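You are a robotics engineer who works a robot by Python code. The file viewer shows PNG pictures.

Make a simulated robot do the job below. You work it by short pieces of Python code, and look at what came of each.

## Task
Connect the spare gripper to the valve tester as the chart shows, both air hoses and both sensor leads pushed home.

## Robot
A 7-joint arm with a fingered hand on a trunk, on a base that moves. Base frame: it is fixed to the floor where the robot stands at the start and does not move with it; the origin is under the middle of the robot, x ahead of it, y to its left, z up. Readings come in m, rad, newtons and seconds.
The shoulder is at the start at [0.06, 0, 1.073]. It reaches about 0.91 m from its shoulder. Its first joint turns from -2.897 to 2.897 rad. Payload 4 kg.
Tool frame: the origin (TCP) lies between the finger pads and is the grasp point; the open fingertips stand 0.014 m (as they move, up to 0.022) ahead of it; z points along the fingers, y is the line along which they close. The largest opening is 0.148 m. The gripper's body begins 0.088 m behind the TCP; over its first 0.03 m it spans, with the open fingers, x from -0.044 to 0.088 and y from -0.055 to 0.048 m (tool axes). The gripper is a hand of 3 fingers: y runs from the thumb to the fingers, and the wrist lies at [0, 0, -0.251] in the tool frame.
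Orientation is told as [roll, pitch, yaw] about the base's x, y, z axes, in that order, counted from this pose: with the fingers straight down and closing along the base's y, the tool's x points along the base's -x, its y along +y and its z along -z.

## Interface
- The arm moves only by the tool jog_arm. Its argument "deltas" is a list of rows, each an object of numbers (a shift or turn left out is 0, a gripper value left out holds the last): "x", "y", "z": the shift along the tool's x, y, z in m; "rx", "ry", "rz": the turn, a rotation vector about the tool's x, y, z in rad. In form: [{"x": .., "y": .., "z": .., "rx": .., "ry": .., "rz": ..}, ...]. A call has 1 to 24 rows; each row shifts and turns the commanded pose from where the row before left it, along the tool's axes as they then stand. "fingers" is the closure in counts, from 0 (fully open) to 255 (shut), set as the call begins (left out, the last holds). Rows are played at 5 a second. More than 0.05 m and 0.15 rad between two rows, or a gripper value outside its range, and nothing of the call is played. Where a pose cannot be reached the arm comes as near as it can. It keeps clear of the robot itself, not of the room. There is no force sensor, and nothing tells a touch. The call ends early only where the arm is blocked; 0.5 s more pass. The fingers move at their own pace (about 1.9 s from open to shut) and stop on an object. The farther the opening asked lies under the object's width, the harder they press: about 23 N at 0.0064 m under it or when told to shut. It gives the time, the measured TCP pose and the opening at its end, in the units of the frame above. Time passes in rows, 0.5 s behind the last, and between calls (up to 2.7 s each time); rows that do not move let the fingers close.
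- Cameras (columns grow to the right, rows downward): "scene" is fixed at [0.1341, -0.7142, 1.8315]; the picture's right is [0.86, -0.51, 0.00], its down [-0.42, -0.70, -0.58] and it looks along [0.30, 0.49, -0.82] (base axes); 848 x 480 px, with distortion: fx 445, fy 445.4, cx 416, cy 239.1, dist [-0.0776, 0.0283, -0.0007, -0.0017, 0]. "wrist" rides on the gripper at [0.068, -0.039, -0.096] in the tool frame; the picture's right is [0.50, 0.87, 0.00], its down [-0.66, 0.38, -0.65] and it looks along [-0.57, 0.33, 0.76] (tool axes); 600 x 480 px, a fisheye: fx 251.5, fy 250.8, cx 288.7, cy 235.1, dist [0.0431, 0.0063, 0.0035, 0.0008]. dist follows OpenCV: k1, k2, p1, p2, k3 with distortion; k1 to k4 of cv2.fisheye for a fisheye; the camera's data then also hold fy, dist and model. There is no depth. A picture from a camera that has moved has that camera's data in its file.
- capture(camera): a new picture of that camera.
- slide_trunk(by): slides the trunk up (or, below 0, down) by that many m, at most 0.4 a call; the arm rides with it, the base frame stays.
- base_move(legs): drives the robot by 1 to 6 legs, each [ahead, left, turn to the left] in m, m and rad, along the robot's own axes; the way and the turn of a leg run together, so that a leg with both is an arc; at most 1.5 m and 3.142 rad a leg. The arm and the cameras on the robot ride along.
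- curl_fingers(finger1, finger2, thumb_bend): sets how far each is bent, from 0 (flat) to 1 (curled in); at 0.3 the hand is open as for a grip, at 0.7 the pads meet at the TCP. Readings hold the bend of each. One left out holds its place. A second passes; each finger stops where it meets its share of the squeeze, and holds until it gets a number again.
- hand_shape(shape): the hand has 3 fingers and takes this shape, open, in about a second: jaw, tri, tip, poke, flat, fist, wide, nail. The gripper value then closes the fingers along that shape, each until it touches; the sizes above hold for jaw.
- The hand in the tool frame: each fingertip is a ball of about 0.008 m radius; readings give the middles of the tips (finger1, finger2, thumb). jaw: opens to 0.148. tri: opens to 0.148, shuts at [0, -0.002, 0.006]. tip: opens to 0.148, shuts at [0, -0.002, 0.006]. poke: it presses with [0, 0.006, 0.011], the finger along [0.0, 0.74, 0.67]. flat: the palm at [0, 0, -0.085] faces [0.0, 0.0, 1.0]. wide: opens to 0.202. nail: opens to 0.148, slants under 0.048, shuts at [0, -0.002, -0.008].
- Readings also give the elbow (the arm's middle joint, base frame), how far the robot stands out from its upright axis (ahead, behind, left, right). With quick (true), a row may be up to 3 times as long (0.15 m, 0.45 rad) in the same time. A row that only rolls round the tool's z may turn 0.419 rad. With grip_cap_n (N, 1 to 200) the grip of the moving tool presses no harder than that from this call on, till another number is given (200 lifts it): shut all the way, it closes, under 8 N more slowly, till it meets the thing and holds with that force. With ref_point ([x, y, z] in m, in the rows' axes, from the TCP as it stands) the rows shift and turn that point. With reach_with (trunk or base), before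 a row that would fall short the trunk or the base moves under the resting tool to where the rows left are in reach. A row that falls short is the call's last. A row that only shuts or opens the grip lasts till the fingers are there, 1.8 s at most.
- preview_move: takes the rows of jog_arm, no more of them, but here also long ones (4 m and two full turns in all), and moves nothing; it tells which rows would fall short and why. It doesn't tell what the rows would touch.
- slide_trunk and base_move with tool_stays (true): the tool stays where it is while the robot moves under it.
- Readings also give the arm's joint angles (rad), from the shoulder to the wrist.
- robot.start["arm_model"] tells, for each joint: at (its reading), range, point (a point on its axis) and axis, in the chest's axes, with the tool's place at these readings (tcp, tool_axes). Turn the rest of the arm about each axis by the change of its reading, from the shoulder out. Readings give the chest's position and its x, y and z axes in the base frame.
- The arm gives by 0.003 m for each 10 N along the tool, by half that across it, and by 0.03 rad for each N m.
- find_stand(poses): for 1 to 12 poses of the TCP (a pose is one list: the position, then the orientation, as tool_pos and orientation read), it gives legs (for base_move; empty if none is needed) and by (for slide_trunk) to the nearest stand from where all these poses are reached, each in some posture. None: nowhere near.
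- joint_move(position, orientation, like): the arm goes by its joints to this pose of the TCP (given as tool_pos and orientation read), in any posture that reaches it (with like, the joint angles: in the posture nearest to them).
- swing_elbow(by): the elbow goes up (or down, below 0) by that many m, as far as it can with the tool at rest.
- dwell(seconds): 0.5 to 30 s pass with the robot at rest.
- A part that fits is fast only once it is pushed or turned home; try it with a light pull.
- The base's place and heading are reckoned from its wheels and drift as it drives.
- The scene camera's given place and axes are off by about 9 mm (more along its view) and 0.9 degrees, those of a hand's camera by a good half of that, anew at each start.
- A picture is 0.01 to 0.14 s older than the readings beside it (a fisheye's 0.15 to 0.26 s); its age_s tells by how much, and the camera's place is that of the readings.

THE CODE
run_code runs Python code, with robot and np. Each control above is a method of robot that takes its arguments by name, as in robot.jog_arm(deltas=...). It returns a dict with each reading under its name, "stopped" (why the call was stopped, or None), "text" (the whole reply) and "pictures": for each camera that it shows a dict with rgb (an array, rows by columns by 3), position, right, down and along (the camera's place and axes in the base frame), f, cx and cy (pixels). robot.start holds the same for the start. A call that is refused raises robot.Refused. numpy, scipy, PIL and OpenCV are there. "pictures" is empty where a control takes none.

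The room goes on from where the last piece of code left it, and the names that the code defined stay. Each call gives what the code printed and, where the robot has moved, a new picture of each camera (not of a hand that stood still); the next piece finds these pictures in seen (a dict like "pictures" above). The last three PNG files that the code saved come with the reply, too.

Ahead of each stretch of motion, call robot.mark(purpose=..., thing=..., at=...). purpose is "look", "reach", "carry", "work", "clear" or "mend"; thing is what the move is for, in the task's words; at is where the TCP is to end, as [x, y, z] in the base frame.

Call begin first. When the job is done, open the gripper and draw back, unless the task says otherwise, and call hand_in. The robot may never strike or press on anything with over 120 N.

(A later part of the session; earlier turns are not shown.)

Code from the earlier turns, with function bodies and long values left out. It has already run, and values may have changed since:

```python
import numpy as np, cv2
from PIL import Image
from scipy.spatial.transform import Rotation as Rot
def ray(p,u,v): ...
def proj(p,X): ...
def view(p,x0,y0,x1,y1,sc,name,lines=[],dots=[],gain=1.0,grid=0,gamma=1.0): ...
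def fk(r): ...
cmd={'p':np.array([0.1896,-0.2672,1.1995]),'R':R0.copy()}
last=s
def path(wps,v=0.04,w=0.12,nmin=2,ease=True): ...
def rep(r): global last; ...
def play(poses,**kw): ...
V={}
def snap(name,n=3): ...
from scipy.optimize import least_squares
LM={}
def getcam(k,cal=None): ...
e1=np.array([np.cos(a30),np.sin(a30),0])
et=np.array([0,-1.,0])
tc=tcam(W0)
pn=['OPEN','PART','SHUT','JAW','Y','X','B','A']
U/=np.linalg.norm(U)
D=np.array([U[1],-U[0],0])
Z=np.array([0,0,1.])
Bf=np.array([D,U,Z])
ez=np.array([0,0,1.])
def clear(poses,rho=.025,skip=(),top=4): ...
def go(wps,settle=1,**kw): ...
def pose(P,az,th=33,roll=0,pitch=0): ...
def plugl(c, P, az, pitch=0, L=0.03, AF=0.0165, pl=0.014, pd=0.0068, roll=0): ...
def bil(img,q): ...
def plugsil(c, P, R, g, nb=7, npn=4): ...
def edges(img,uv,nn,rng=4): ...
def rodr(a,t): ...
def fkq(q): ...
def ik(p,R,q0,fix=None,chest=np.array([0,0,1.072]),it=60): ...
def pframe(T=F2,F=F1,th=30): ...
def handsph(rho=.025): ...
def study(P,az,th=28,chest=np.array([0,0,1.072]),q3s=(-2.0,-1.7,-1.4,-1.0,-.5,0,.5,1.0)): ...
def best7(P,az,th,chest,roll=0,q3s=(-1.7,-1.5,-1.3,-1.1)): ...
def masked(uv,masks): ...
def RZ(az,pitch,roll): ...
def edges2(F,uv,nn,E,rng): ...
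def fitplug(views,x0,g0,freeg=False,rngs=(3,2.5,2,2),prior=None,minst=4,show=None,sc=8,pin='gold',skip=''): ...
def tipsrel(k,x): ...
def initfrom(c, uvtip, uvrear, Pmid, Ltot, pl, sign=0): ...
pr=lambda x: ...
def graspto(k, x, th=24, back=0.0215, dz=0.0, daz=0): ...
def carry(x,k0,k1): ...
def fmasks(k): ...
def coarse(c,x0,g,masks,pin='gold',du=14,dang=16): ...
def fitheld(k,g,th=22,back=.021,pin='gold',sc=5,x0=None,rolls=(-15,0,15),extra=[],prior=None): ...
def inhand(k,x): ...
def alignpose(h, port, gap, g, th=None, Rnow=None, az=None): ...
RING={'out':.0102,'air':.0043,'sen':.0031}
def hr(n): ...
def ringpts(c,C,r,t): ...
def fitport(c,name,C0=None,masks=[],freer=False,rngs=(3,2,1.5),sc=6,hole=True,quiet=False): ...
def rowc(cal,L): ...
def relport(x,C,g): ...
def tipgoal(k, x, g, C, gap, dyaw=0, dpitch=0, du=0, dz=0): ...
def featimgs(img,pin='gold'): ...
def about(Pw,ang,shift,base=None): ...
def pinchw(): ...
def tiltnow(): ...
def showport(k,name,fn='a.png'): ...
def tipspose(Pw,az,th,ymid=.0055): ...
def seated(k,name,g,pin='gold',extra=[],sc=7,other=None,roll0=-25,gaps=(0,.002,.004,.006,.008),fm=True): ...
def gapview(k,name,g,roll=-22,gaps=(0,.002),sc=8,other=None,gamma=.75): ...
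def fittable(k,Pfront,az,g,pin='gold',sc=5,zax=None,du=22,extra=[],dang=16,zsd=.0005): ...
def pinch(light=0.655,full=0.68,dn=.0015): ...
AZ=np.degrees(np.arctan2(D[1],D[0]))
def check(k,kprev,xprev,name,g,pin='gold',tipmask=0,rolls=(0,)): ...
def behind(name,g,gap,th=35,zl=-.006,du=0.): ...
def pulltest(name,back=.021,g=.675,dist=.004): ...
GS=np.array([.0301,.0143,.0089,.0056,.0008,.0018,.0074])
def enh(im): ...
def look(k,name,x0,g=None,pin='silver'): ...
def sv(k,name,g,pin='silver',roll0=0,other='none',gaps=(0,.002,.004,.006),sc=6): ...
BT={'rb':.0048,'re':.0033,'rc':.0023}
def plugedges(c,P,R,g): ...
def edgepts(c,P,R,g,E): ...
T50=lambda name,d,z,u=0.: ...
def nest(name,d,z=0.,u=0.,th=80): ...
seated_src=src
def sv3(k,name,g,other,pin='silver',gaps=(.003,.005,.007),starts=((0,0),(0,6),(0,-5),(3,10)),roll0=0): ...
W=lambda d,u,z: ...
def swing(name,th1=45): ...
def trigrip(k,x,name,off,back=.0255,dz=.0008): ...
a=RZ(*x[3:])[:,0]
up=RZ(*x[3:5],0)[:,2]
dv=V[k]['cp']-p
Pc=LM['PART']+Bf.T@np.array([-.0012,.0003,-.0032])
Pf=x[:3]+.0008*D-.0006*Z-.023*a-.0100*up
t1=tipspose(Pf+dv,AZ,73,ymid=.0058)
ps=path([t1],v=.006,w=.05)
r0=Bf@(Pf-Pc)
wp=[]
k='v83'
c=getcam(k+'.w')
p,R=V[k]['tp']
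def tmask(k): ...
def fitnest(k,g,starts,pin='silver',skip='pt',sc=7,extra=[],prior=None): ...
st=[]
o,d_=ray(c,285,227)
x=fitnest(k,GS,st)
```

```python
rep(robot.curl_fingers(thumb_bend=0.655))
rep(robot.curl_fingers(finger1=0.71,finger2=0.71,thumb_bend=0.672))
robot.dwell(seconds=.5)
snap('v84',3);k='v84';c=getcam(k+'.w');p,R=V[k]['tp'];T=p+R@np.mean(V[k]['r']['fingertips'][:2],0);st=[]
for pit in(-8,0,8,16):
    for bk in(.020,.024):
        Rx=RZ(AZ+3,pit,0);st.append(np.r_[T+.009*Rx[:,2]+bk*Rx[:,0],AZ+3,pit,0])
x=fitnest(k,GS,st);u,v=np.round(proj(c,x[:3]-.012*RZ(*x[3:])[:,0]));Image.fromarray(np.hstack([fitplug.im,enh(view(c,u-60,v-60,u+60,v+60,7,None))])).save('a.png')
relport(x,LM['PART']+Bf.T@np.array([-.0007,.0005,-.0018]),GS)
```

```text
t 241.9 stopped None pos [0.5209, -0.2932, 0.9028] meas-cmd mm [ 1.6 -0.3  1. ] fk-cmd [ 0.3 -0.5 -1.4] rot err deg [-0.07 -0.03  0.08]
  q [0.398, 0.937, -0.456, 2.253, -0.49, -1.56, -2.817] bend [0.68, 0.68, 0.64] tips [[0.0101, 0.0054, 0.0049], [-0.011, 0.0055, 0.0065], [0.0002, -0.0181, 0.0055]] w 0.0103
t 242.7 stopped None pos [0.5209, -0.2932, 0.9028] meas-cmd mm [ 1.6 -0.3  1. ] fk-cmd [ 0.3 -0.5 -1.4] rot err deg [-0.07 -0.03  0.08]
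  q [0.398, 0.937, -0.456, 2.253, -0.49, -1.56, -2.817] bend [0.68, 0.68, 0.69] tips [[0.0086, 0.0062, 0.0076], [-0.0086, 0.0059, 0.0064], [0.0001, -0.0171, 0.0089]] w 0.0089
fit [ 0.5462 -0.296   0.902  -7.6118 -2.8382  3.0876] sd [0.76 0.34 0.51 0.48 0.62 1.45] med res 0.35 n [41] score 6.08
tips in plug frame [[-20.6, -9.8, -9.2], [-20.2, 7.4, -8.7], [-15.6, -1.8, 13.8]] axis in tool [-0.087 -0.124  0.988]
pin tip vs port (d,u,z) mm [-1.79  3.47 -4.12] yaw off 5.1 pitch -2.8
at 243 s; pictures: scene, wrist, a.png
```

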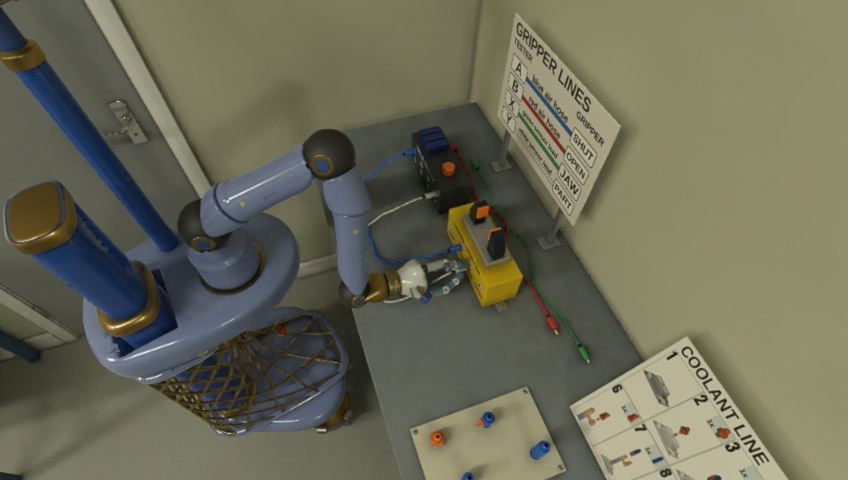

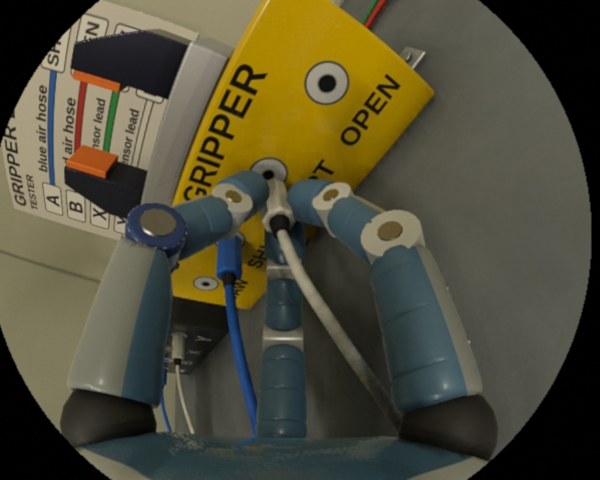

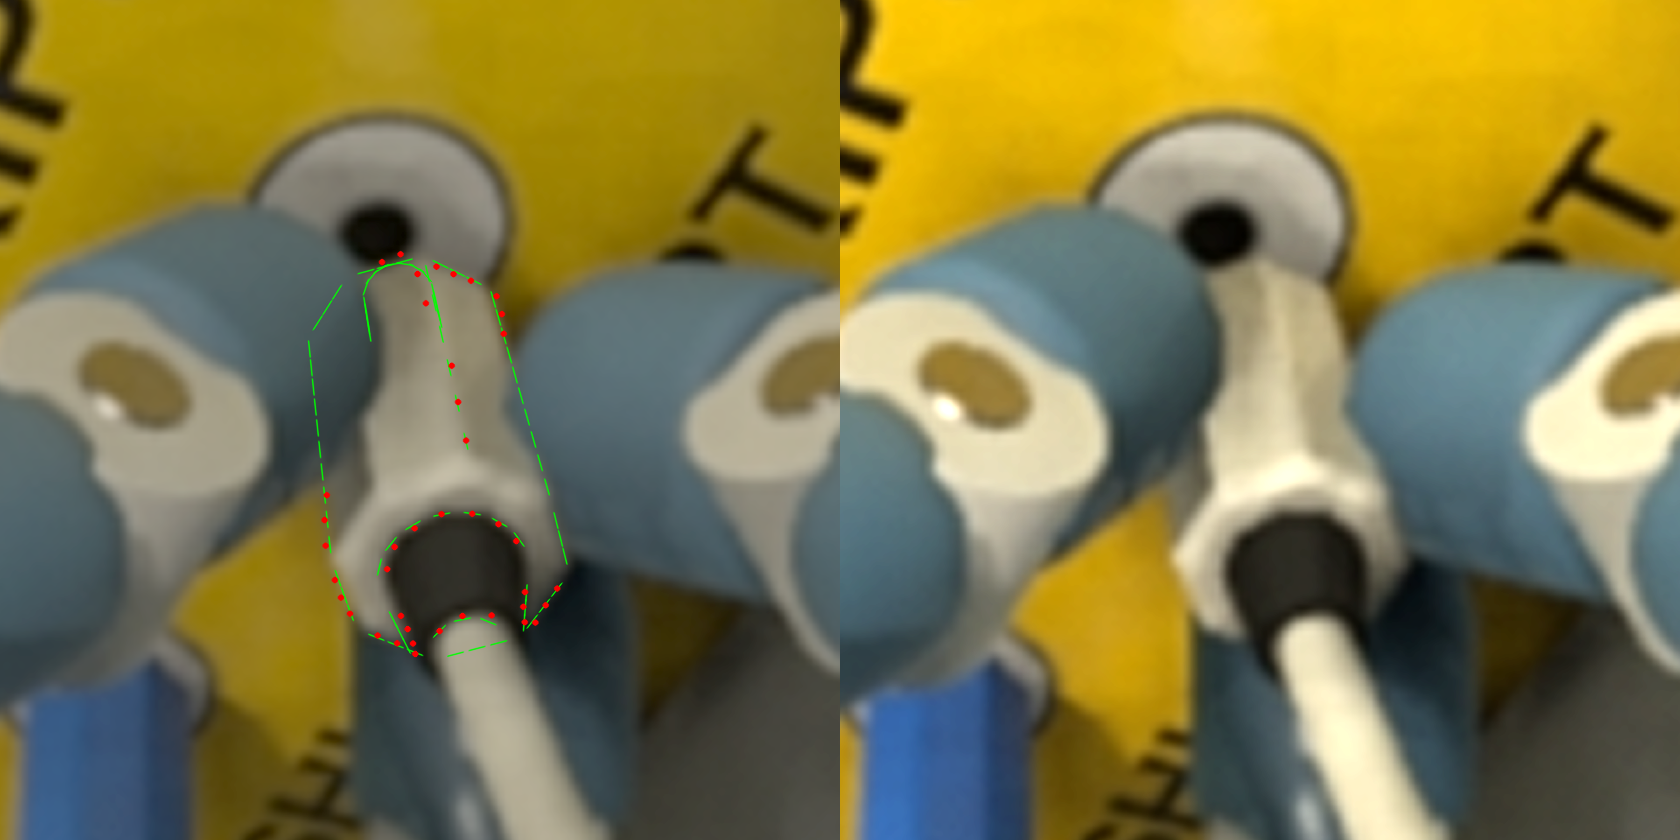

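```python
BT.update(rb=.00455,re=.0032,rc=.00235)
def triprior(k,sd=.00015):
    p,R=V[k]['tp'];T=p+np.array(V[k]['r']['fingertips'])@R.T
    def pr(x):
        Tp=(T-x[:3])@RZ(x[3],x[4],0);return [(Tp[0,1]+Tp[1,1])/2/sd,Tp[2,1]/(3*sd)]
    return pr
x=fitnest(k,GS,[x,x+[0,0,0,-2,2,0],x+[0,0,0,2,-2,0]],prior=triprior(k));im=fitplug.im
RING['out']=.0099
def ringnest(k,name,x,C0=None):
    c=getcam(k+'.w');a=RZ(*x[3:])[:,0];mk=tmask(k)+[(*proj(c,x[:3]-s_*a),15) for s_ in(0,.006,.012)]
    C0=LM[name] if C0 is None else C0
    C,uv=fitport(c,name,C0=C0,masks=mk,freer=True,rngs=(3,2,1.2),sc=14);return C
C3,uv=fitport(c,'OPEN',freer=True,rngs=(5,2,1.2),sc=10)
C=ringnest(k,'PART',x,LM['PART']+C3-LM['OPEN']);relport(x,C,GS)
Image.fromarray(np.hstack([im[120:720],fitport.im])).save('a.png')
for nm in('OPEN','JAW'):
    fitport(c,nm,C0=LM[nm]+C3-LM['OPEN'],freer=False,rngs=(3,2,1.2),sc=10)
```

```text
fit [ 0.5444 -0.2967  0.903  -6.9167 -2.7493  2.1324] sd [0.36 0.23 0.3  0.53 0.47 1.52] med res 0.36 n [42] score 7.11
tips in plug frame [[-18.9, -8.7, -10.1], [-18.4, 8.5, -9.5], [-13.9, -0.7, 12.9]] axis in tool [-0.099 -0.126  0.987]
OPEN px 326.75 83.1 C-LM (d,u,z) mm [-0.95  0.44 -2.71] r [10.11  4.36] n [32, 32]
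PART px 267.89 174.4 C-LM (d,u,z) mm [-1.14  0.88 -2.63] r [10.14  3.11] n [17, 16]
pin tip vs port (d,u,z) mm [-3.    2.14 -2.31] yaw off 5.8 pitch -2.7
OPEN px 326.75 83.1 C-LM (d,u,z) mm [-3.5   0.35 -1.77] r [9.9  4.25] n [32, 32]
JAW px 205.32 283.53 C-LM (d,u,z) mm [ 0.1   3.38 -3.04] r [9.9 3.2] n [32, 32]
at 243 s; pictures: a.png
```

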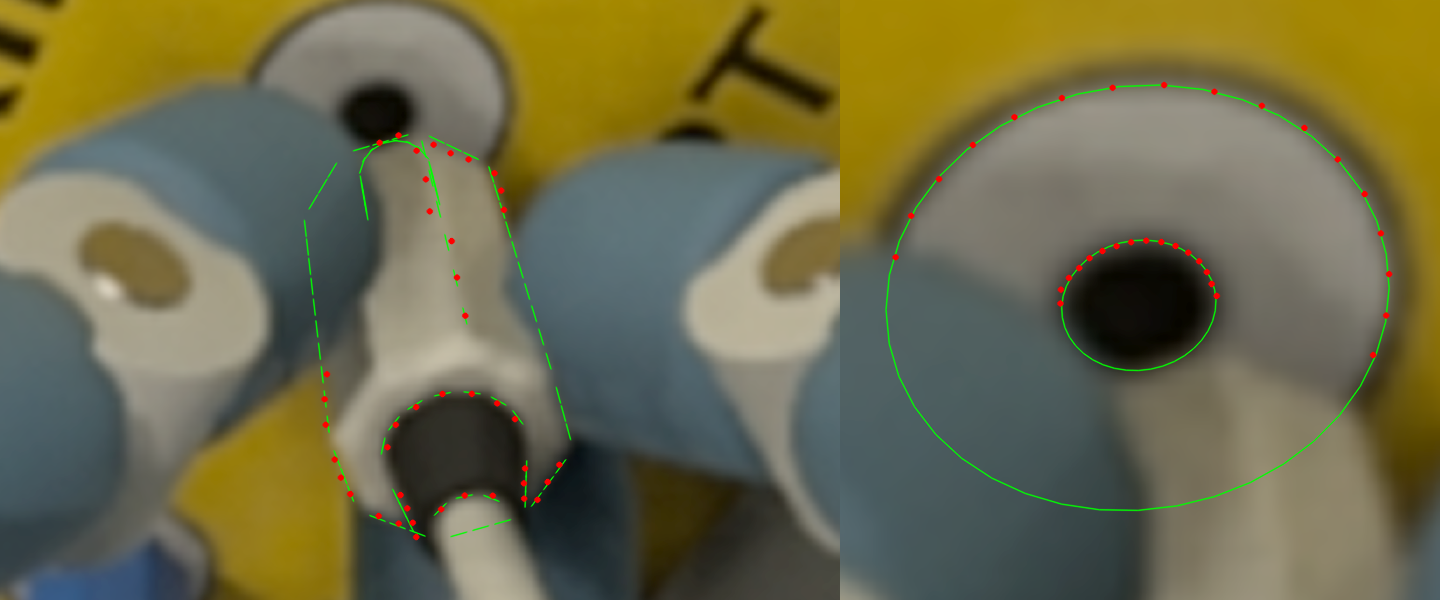

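```python
def viewoff(k,obs,rotsd=.15,quiet=False):
    c=getcam(k+'.w');o=np.array(c['position']);P=np.array([LM[n] for n in obs]);uv=np.array(list(obs.values()))
    def T(z,P): return o+(P+z[:3]*1e-3-o)@Rot.from_rotvec(np.radians(z[3:])).as_matrix().T
    s=least_squares(lambda z:np.r_[((np.atleast_2d(proj(c,T(z,P)))-uv)/.15).ravel(),z[3:]/rotsd,z[:3]/10],np.zeros(6))
    out={n:T(s.x,LM[n]) for n in pn};Cv=np.linalg.inv(s.jac.T@s.jac)
    if not quiet: print('off',{n:(Bf@(out[n]-LM[n])*1e3).round(1).tolist() for n in obs},'rot',s.x[3:].round(2),'res px',(s.fun[:2*len(obs)]*.15).round(2))
    return out
PP=viewoff(k,{'OPEN':(326.75,83.1),'PART':(267.89,174.4),'JAW':(205.32,283.53)});relport(x,PP['PART'],GS)
PP=viewoff(k,{'OPEN':(326.75,83.1),'PART':(267.89,174.4),'JAW':(205.32,283.53)},rotsd=.4);relport(x,PP['PART'],GS)
```

```text
off {'OPEN': [-2.1, 0.4, -2.3], 'PART': [-2.0, 0.4, -2.3], 'JAW': [-1.9, 0.4, -2.3]} rot [ 0.    0.   -0.04] res px [-0.01  0.01  0.01 -0.03 -0.    0.02]
pin tip vs port (d,u,z) mm [-2.12  2.61 -2.64] yaw off 5.8 pitch -2.7
off {'OPEN': [-2.1, 0.4, -2.3], 'PART': [-2.1, 0.4, -2.3], 'JAW': [-1.9, 0.4, -2.3]} rot [-0.    0.01 -0.07] res px [ 0.    0.01 -0.   -0.01  0.    0.01]
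pin tip vs port (d,u,z) mm [-2.09  2.62 -2.65] yaw off 5.8 pitch -2.7
at 243 s; pictures: none, as the robot has not moved
```

```python
xw=x.copy()
robot.mark(purpose='work',thing='push the white sensor lead home in port PART',at=list(map(float,cmd['p']+.018*D)))
tg=tipgoal('v84',x,GS,PP['PART'],.003,dyaw=AZ-x[3],dpitch=1.7)
ps=path([tg],v=.002,w=.035);clear(ps,rho=.012);play(ps+[ps[-1]]*2)
def ports(k,names,C0off=np.zeros(3)):
    c=getcam(k+'.w');obs={}
    for nm in names:
        RING['out']=.0099 if nm in pn[:4] else .0102
        C_,uv=fitport(c,nm,C0=LM[nm]+C0off,freer=True,rngs=(4,2,1.2),sc=10,quiet=True);obs[nm]=uv
    return viewoff(k,obs)
snap('v85',4);k='v85';c=getcam(k+'.w');xc=carry(xw,'v84',k)
PP=ports(k,['OPEN','JAW'],PP['PART']-LM['PART']);relport(xc,PP['PART'],GS)
x=fitnest(k,GS,[xc],prior=triprior(k));relport(x,PP['PART'],GS)
u,v=np.round(proj(c,x[:3]-.012*RZ(*x[3:])[:,0]));Image.fromarray(np.hstack([fitplug.im,enh(view(c,u-60,v-60,u+60,v+60,7,None))])).save('a.png');print((Bf@(fk(last)[0]-cmd['p'])*1e3).round(1))
```

```text
clear [('plugSHUT', (0.0129, 'f21', 5)), ('table', (0.0187, 'th2', 0)), ('yellow', (0.0246, 'f22', 5)), ('rail', (0.0566, 'f22', 5))]
t 244.9 stopped None pos [0.5197, -0.2934, 0.904] meas-cmd mm [ 1.1 -1.5  0.6] fk-cmd [ 0.5 -1.6 -1.2] rot err deg [0.04 0.29 0.11]
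  q [0.264, 0.974, -0.515, 2.293, -0.286, -1.592, -2.752] bend [0.68, 0.68, 0.69] tips [[0.0086, 0.0062, 0.0076], [-0.0086, 0.0048, 0.0073], [0.0001, -0.0171, 0.0089]] w 0.0088
off {'OPEN': [-1.3, -0.5, -2.0], 'JAW': [-1.3, -0.5, -1.9]} rot [ 0.01 -0.   -0.  ] res px [-0. -0.  0.  0.]
pin tip vs port (d,u,z) mm [-3.18 -0.33 -0.72] yaw off -0.1 pitch -1.3
fit [  0.5432  -0.2996   0.9048 -13.1692  -2.5927   3.5144] sd [0.43 0.18 0.27 0.47 0.47 1.51] med res 0.38 n [36] score 6.62
tips in plug frame [[-18.5, -8.7, -10.3], [-17.0, 8.4, -8.8], [-14.0, -0.7, 12.8]] axis in tool [-0.093 -0.103  0.99 ]
pin tip vs port (d,u,z) mm [-3.33 -0.5  -1.11] yaw off -0.4 pitch -2.6
[ 0.9 -1.5 -1.2]
at 245 s; pictures: scene, wrist, a.png
```

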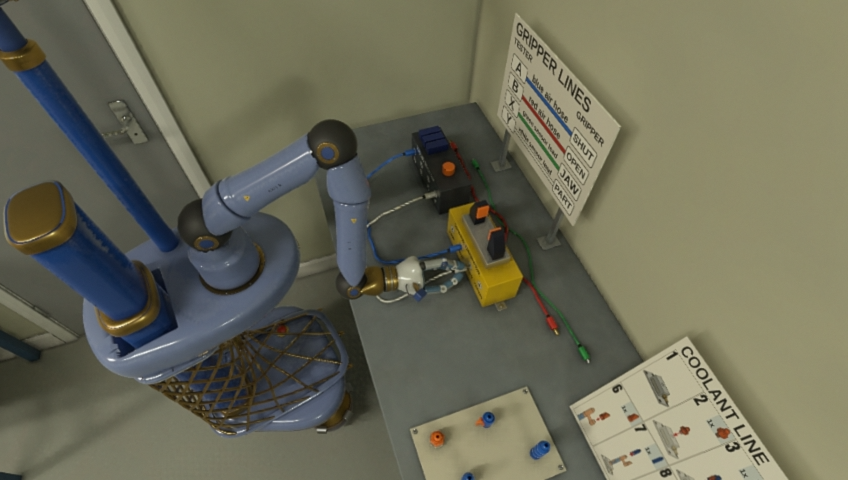

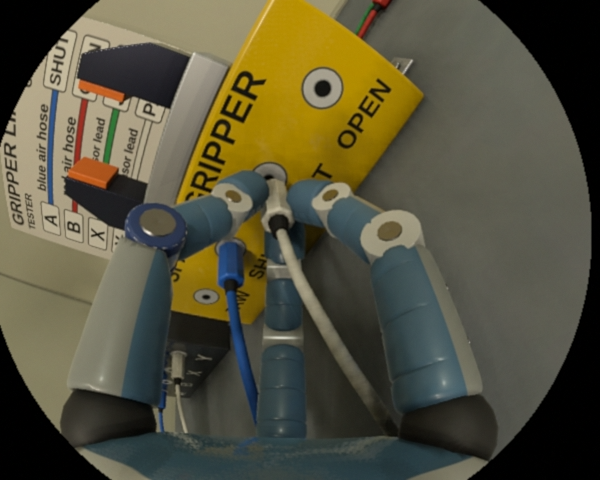

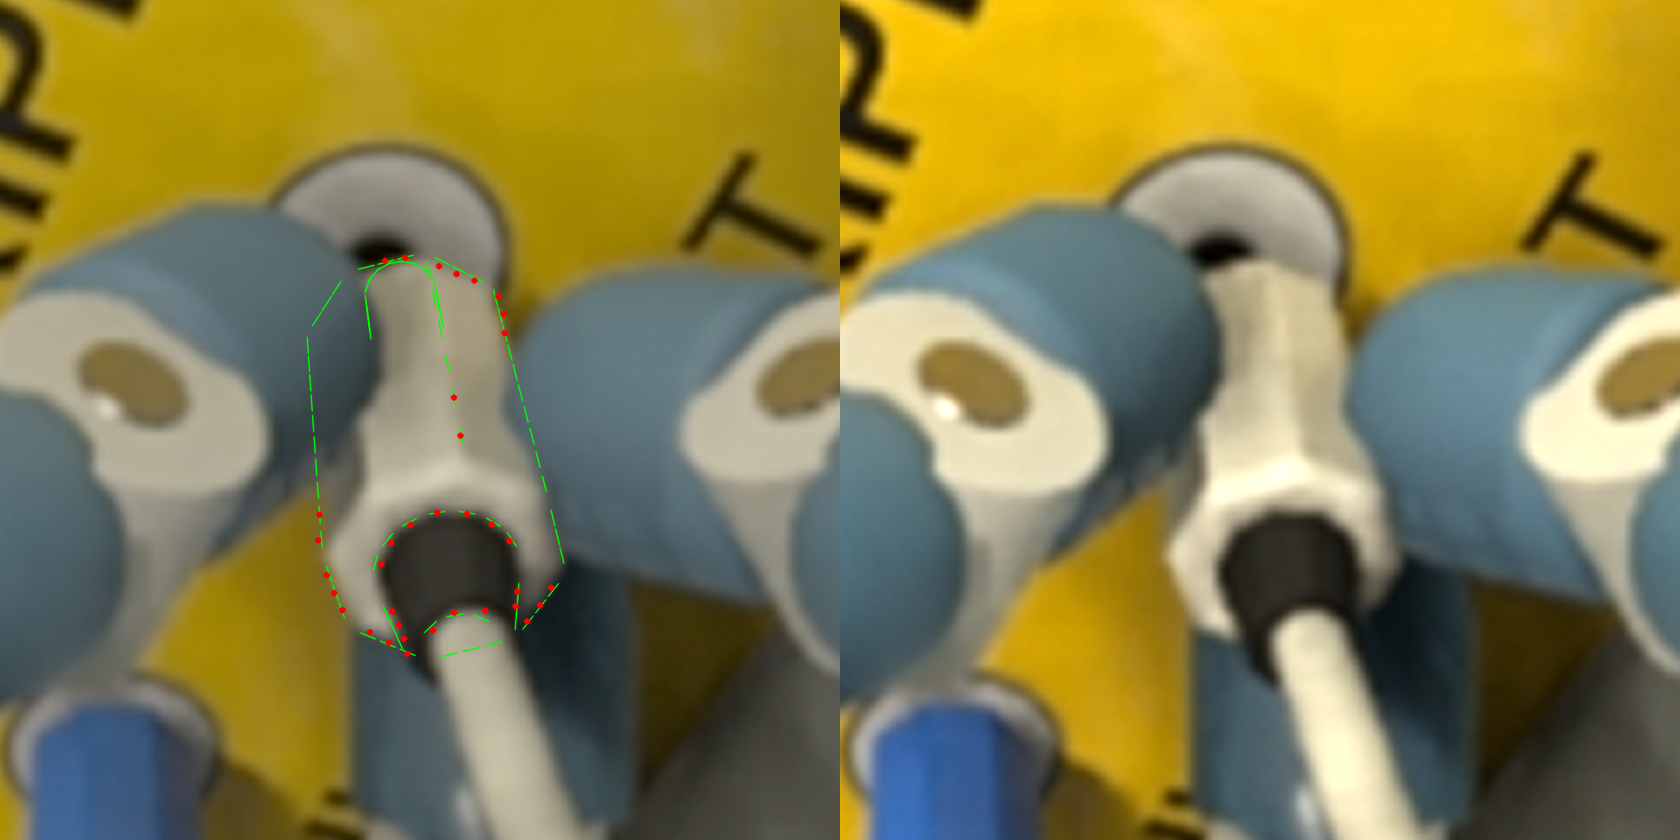

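```python
p0=cmd['p'].copy();xw=x.copy();cor=.0004*U+.0009*Z
go([(p0+.002*D+cor,None),(p0+.010*D+cor,None)],v=.003,settle=2)
def nestcheck(k,kprev,xprev,name,g,names,pin='silver'):
    global PP
    snap(k,3);c=getcam(k+'.w');xc=carry(xprev,kprev,k);PP=ports(k,names,PP[name]-LM[name]);print('if not slipped:',end=' ');relport(xc,PP[name],g)
    a=RZ(*xc[3:])[:,0]
    x=fitnest(k,g,[xc,xc-np.r_[.002*a,0,0,0],xc-np.r_[.004*a,0,0,0]],prior=triprior(k),pin=pin);relport(x,PP[name],g);print('gap mm',round((PP[name]-x[:3])@D*1e3,1),'lag',(Bf@(fk(last)[0]-cmd['p'])*1e3).round(1))
    u,v=np.round(proj(c,x[:3]-.012*a));Image.fromarray(np.hstack([fitplug.im,enh(view(c,u-60,v-60,u+60,v+60,7,None))])).save('a.png');return x
x=nestcheck('v86','v85',xw,'PART',GS,['OPEN','JAW'])
```

```text
t 246.8 stopped None pos [0.5274, -0.2942, 0.9049] meas-cmd mm [-1.  -0.5  0.6] fk-cmd [-2.1 -0.2 -0.7] rot err deg [-0.    0.18 -0.01]
  q [0.255, 0.969, -0.513, 2.276, -0.278, -1.566, -2.747] bend [0.7, 0.69, 0.69] tips [[0.0059, 0.0058, 0.0078], [-0.0087, 0.0053, 0.0052], [0.0001, -0.0171, 0.0089]] w 0.0087
off {'OPEN': [-1.6, 0.5, -2.3], 'JAW': [-1.6, 0.5, -2.3]} rot [-0.  0.  0.] res px [-0. -0. -0. -0.]
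if not slipped: pin tip vs port (d,u,z) mm [ 4.24 -0.35  0.48] yaw off -0.5 pitch -2.6
fit [  0.5504  -0.299    0.9056 -14.4012  -4.2678   3.2084] sd [0.35 0.17 0.23 0.46 0.43 1.98] med res 0.32 n [39] score 6.24
tips in plug frame [[-17.2, -7.4, -9.9], [-18.7, 7.3, -9.1], [-14.0, -2.0, 12.9]] axis in tool [-0.073 -0.073  0.995]
pin tip vs port (d,u,z) mm [ 3.87  0.5  -0.26] yaw off -1.7 pitch -4.3
gap mm 5.0 lag [-2.  -0.7 -0.7]
at 247 s; pictures: scene, wrist, a.png
```

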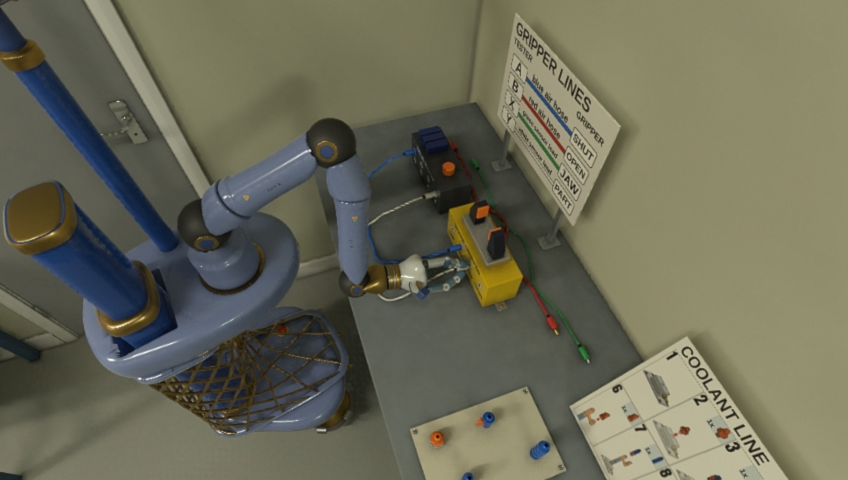

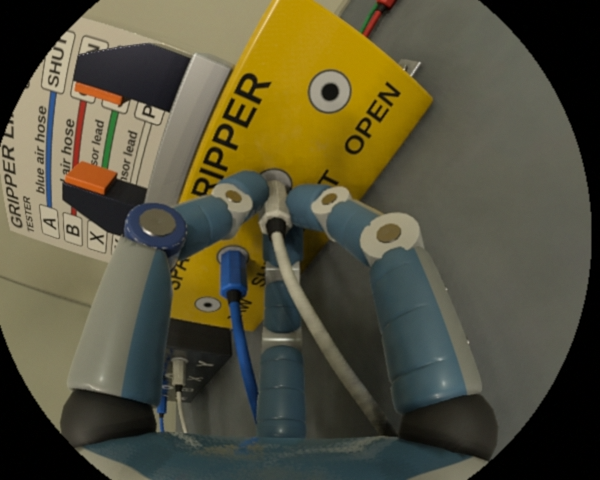

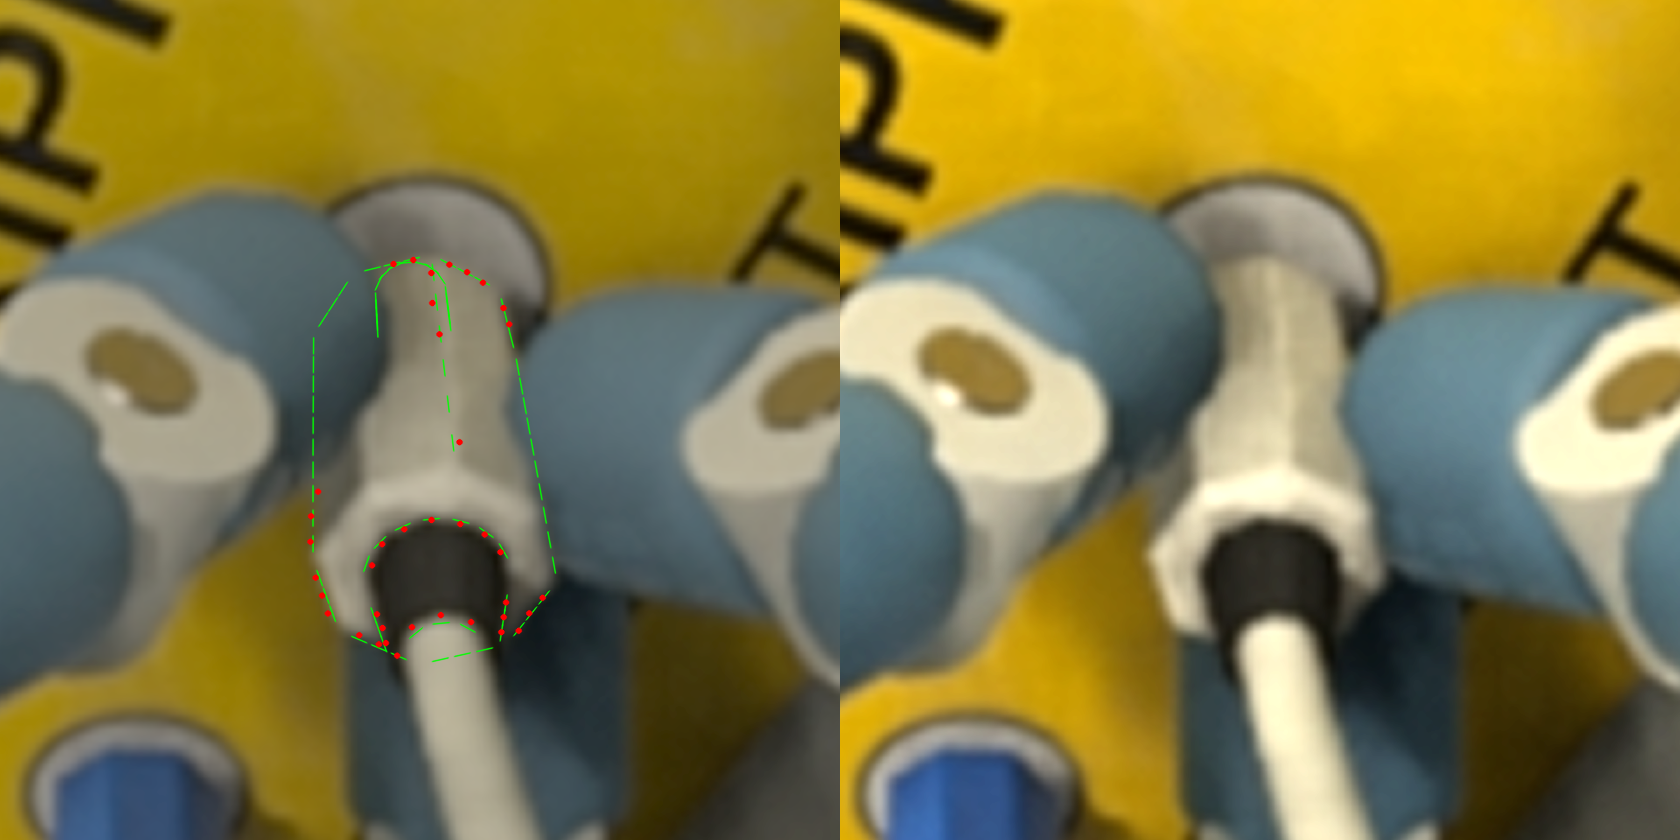

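```python
xw=x.copy()
rep(robot.curl_fingers(finger1=0.72,finger2=0.72,thumb_bend=0.688))
go([(cmd['p']+.0095*D-.0006*Z,None)],v=.003,settle=2)
x=nestcheck('v87','v86',xw,'PART',GS,['OPEN','JAW'])
```

```text
t 248.1 stopped None pos [0.5283, -0.294, 0.9048] meas-cmd mm [-0.1 -0.3  0.5] fk-cmd [ 0.1  1.  -0.5] rot err deg [-0.    0.18  0.11]
  q [0.253, 0.969, -0.511, 2.272, -0.278, -1.564, -2.747] bend [0.69, 0.7, 0.68] tips [[0.0093, 0.0032, 0.0061], [-0.007, 0.0041, 0.0048], [0.0004, -0.018, 0.0091]] w 0.0082
t 249.9 stopped None pos [0.5354, -0.2965, 0.9047] meas-cmd mm [-2.3 -0.7  1. ] fk-cmd [-4.5 -0.8  0.6] rot err deg [-0.04 -0.11 -0.07]
  q [0.25, 0.976, -0.508, 2.25, -0.265, -1.546, -2.744] bend [0.68, 0.7, 0.67] tips [[0.0095, 0.0058, 0.0068], [-0.0059, 0.0083, 0.0055], [-0.0002, -0.0134, 0.0057]] w 0.0076
off {'OPEN': [-2.2, -0.6, -1.7], 'JAW': [-2.2, -0.6, -1.7]} rot [ 0.  0. -0.] res px [-0. -0.  0.  0.]
if not slipped: pin tip vs port (d,u,z) mm [11.97  0.49 -0.24] yaw off -1.8 pitch -4.1
fit [  0.5538  -0.3056   0.9074 -19.7946  -2.2985  -6.5242] sd [0.31 0.18 0.31 0.52 0.53 2.07] med res 0.27 n [22] score 4.0
tips in plug frame [[-15.5, -7.7, -10.4], [-17.4, 7.7, -12.7], [-14.8, 2.1, 8.8]] axis in tool [ 0.02  -0.105  0.994]
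pin tip vs port (d,u,z) mm [ 9.19 -5.02  1.25] yaw off -7.1 pitch -2.3
gap mm -0.4 lag [-4.2 -1.8  0.6]
at 250 s; pictures: scene, wrist, a.png
```

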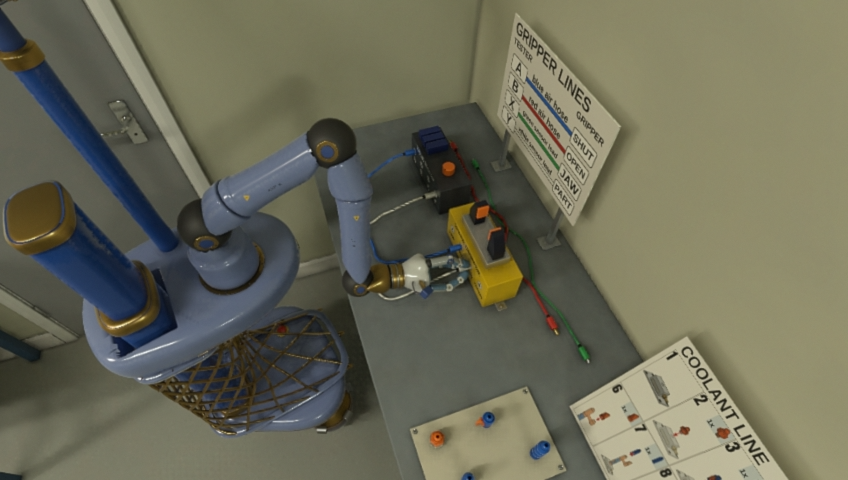

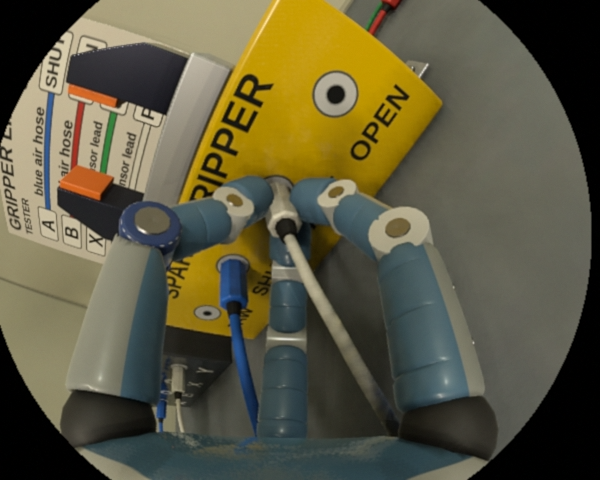

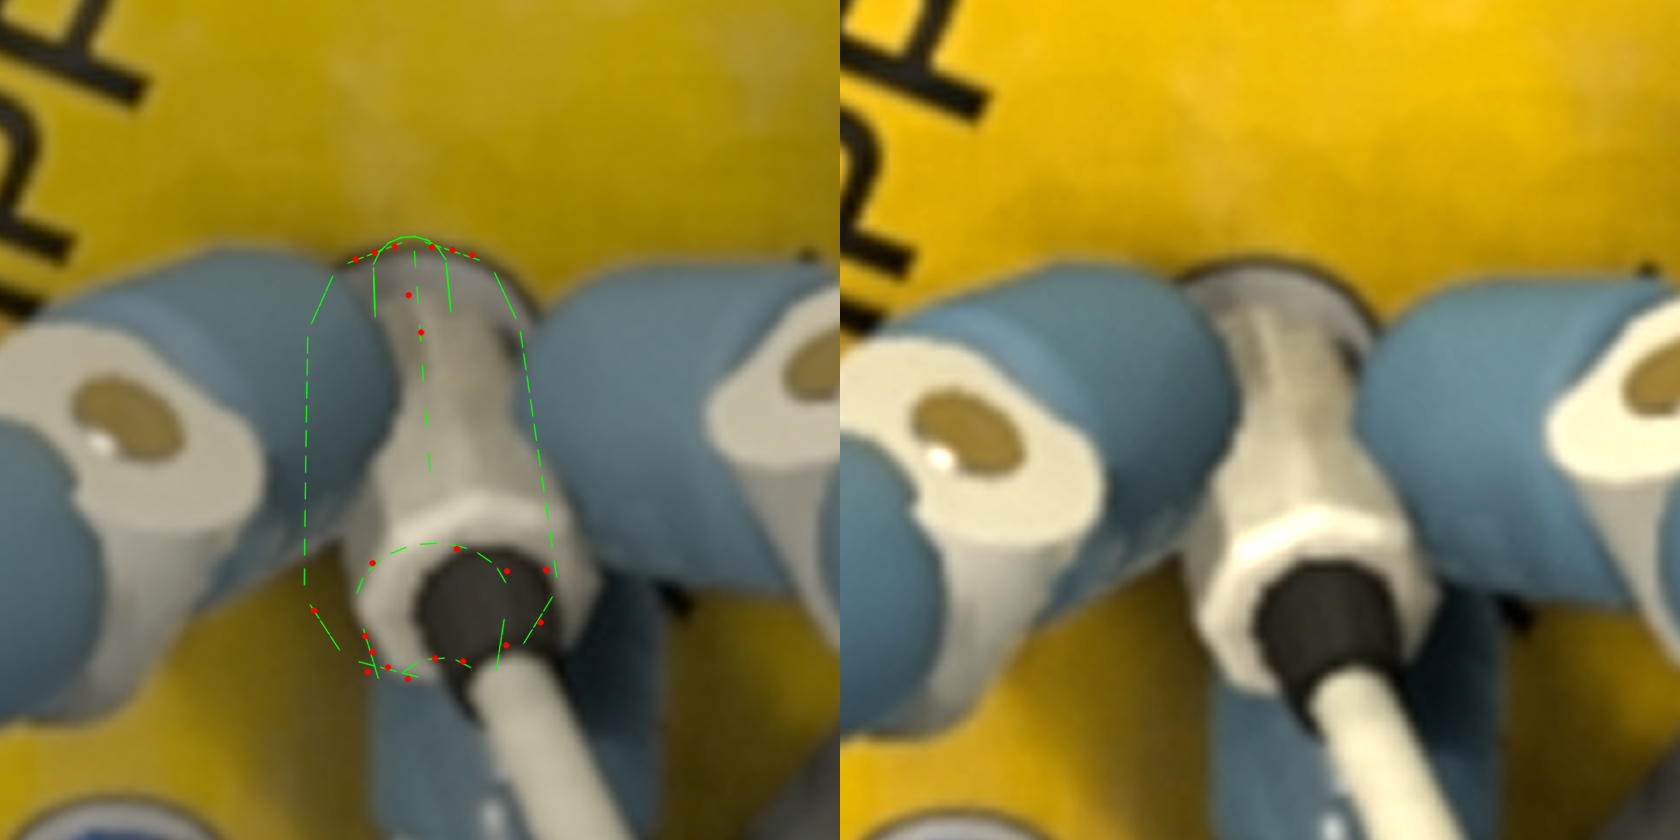

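```python
src2=seated_src.replace("def seated(k,name,g,","def seat2(k,name,g,Cp,").replace("Cp=C4 if other=='none' else LM[name]+off;print('view offset',(Bf@off*1e3).round(1),'own ring',(Bf@(C4-LM[name])*1e3).round(1))","pass")
L_=src2.split('\n');L_=[l for l in L_ if not any(s in l for s in("if other!='none'","C3,uv=","an=np.radians(np.linspace(0,360","C4,uv=","c1,uv1="))];src2='\n'.join(L_).replace('seated.im','seat2.im');exec(src2)
def gapnest(k,name,g,pin='silver',gaps=(0,.002,.004),starts=((0,0),(0,3),(2,0),(-2,3),(0,-3)),roll0=0):
    c=getcam(k+'.w');x=seat2(k,name,g,PP[name],pin=pin,roll0=roll0,gaps=gaps,starts=starts,fm=False,extra=tmask(k),sc=7)
    u,v=np.round(proj(c,x[:3]-.014*RZ(*x[3:])[:,0]));Image.fromarray(np.hstack([seat2.im,enh(view(c,u-55,v-55,u+55,v+55,7,None))])).save('a.png')
    p,R=V[k]['tp'];T=p+np.array(V[k]['r']['fingertips'])@R.T;print('tips d from face',((T-PP[name])@D*1e3).round(1),'lag',(Bf@(fk(last)[0]-cmd['p'])*1e3).round(1));return x
x=gapnest('v87','PART',GS)
```

```text
gap -0.6 mm yaw 1.8 pitch 1.1 roll -8 off 0.2 0.1 score 7.6
v87 tips in plug frame mm [[-17.4, -9.2, -7.8], [-17.0, 6.3, -10.1]]
tips d from face [-16.4 -16.4 -13.7] lag [-4.2 -1.8  0.6]
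at 250 s; pictures: a.png
```

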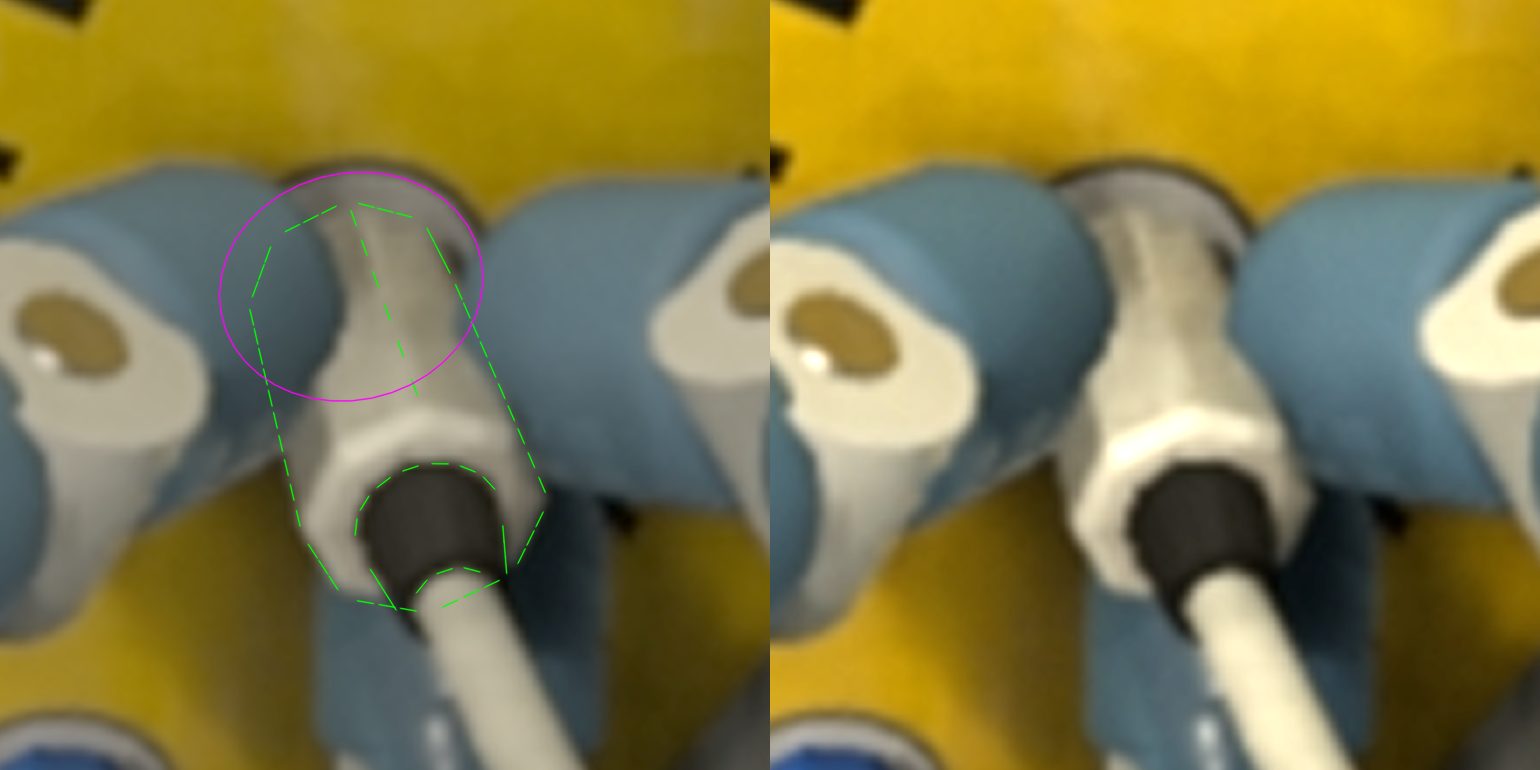

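```python
go([(cmd['p']+.003*D,None)],v=.002,settle=2)
snap('v88',3);PP=ports('v88',['OPEN','JAW'],PP['PART']-LM['PART']);x=gapnest('v88','PART',GS,roll0=-8);im1=seat2.im
lag=(fk(last)[0]-cmd['p'])@D
robot.mark(purpose='work',thing='light pull on the white sensor lead in port PART',at=list(map(float,cmd['p']+(lag-.003)*D)))
go([(cmd['p']+(lag-.003)*D,None)],v=.003,settle=2)
snap('v89',3);PP=ports('v89',['OPEN','JAW'],PP['PART']-LM['PART']);x=gapnest('v89','PART',GS,roll0=-8)
Image.fromarray(np.hstack([im1,seat2.im])).save('b.png')
```

```text
t 250.8 stopped None pos [0.5344, -0.2956, 0.9043] meas-cmd mm [-6.2  0.8  0.6] fk-cmd [-5.8  0.9  1. ] rot err deg [-0.04 -0.11 -0.07]
  q [0.248, 0.976, -0.506, 2.246, -0.264, -1.543, -2.744] bend [0.68, 0.7, 0.67] tips [[0.0095, 0.0058, 0.0068], [-0.0059, 0.0083, 0.0055], [-0.0002, -0.0134, 0.0057]] w 0.0075
off {'OPEN': [-2.2, 0.4, -1.4], 'JAW': [-2.2, 0.4, -1.4]} rot [-0.02  0.01  0.01] res px [ 0.    0.   -0.01 -0.  ]
gap -0.8 mm yaw 1.3 pitch 1.3 roll -7 off 0.2 0.0 score 7.3
v88 tips in plug frame mm [[-16.7, -9.1, -7.9], [-16.5, 6.4, -10.2]]
tips d from face [-15.5 -15.6 -12.9] lag [-5.8 -0.4  1. ]
t 252.3 stopped None pos [0.5344, -0.2945, 0.9036] meas-cmd mm [ 2.4 -0.  -0.1] fk-cmd [ 1.4 -1.5 -0.2] rot err deg [-0.04 -0.11  0.05]
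  q [0.25, 0.977, -0.51, 2.255, -0.267, -1.557, -2.744] bend [0.68, 0.69, 0.67] tips [[0.0095, 0.0058, 0.0068], [-0.0071, 0.0071, 0.006], [-0.0002, -0.0144, 0.0066]] w 0.0077
off {'OPEN': [-1.7, -0.4, -2.0], 'JAW': [-1.7, -0.4, -2.0]} rot [-0.  0.  0.] res px [ 0.  0. -0. -0.]
gap -0.8 mm yaw 0.6 pitch 1.7 roll -7 off 0.5 0.0 score 7.4
v89 tips in plug frame mm [[-18.3, -9.1, -8.1], [-17.4, 7.5, -9.3]]
tips d from face [-17.1 -16.4 -13.5] lag [ 1.7 -1.2 -0.2]
at 252 s; pictures: scene, wrist, a.png, b.png
```

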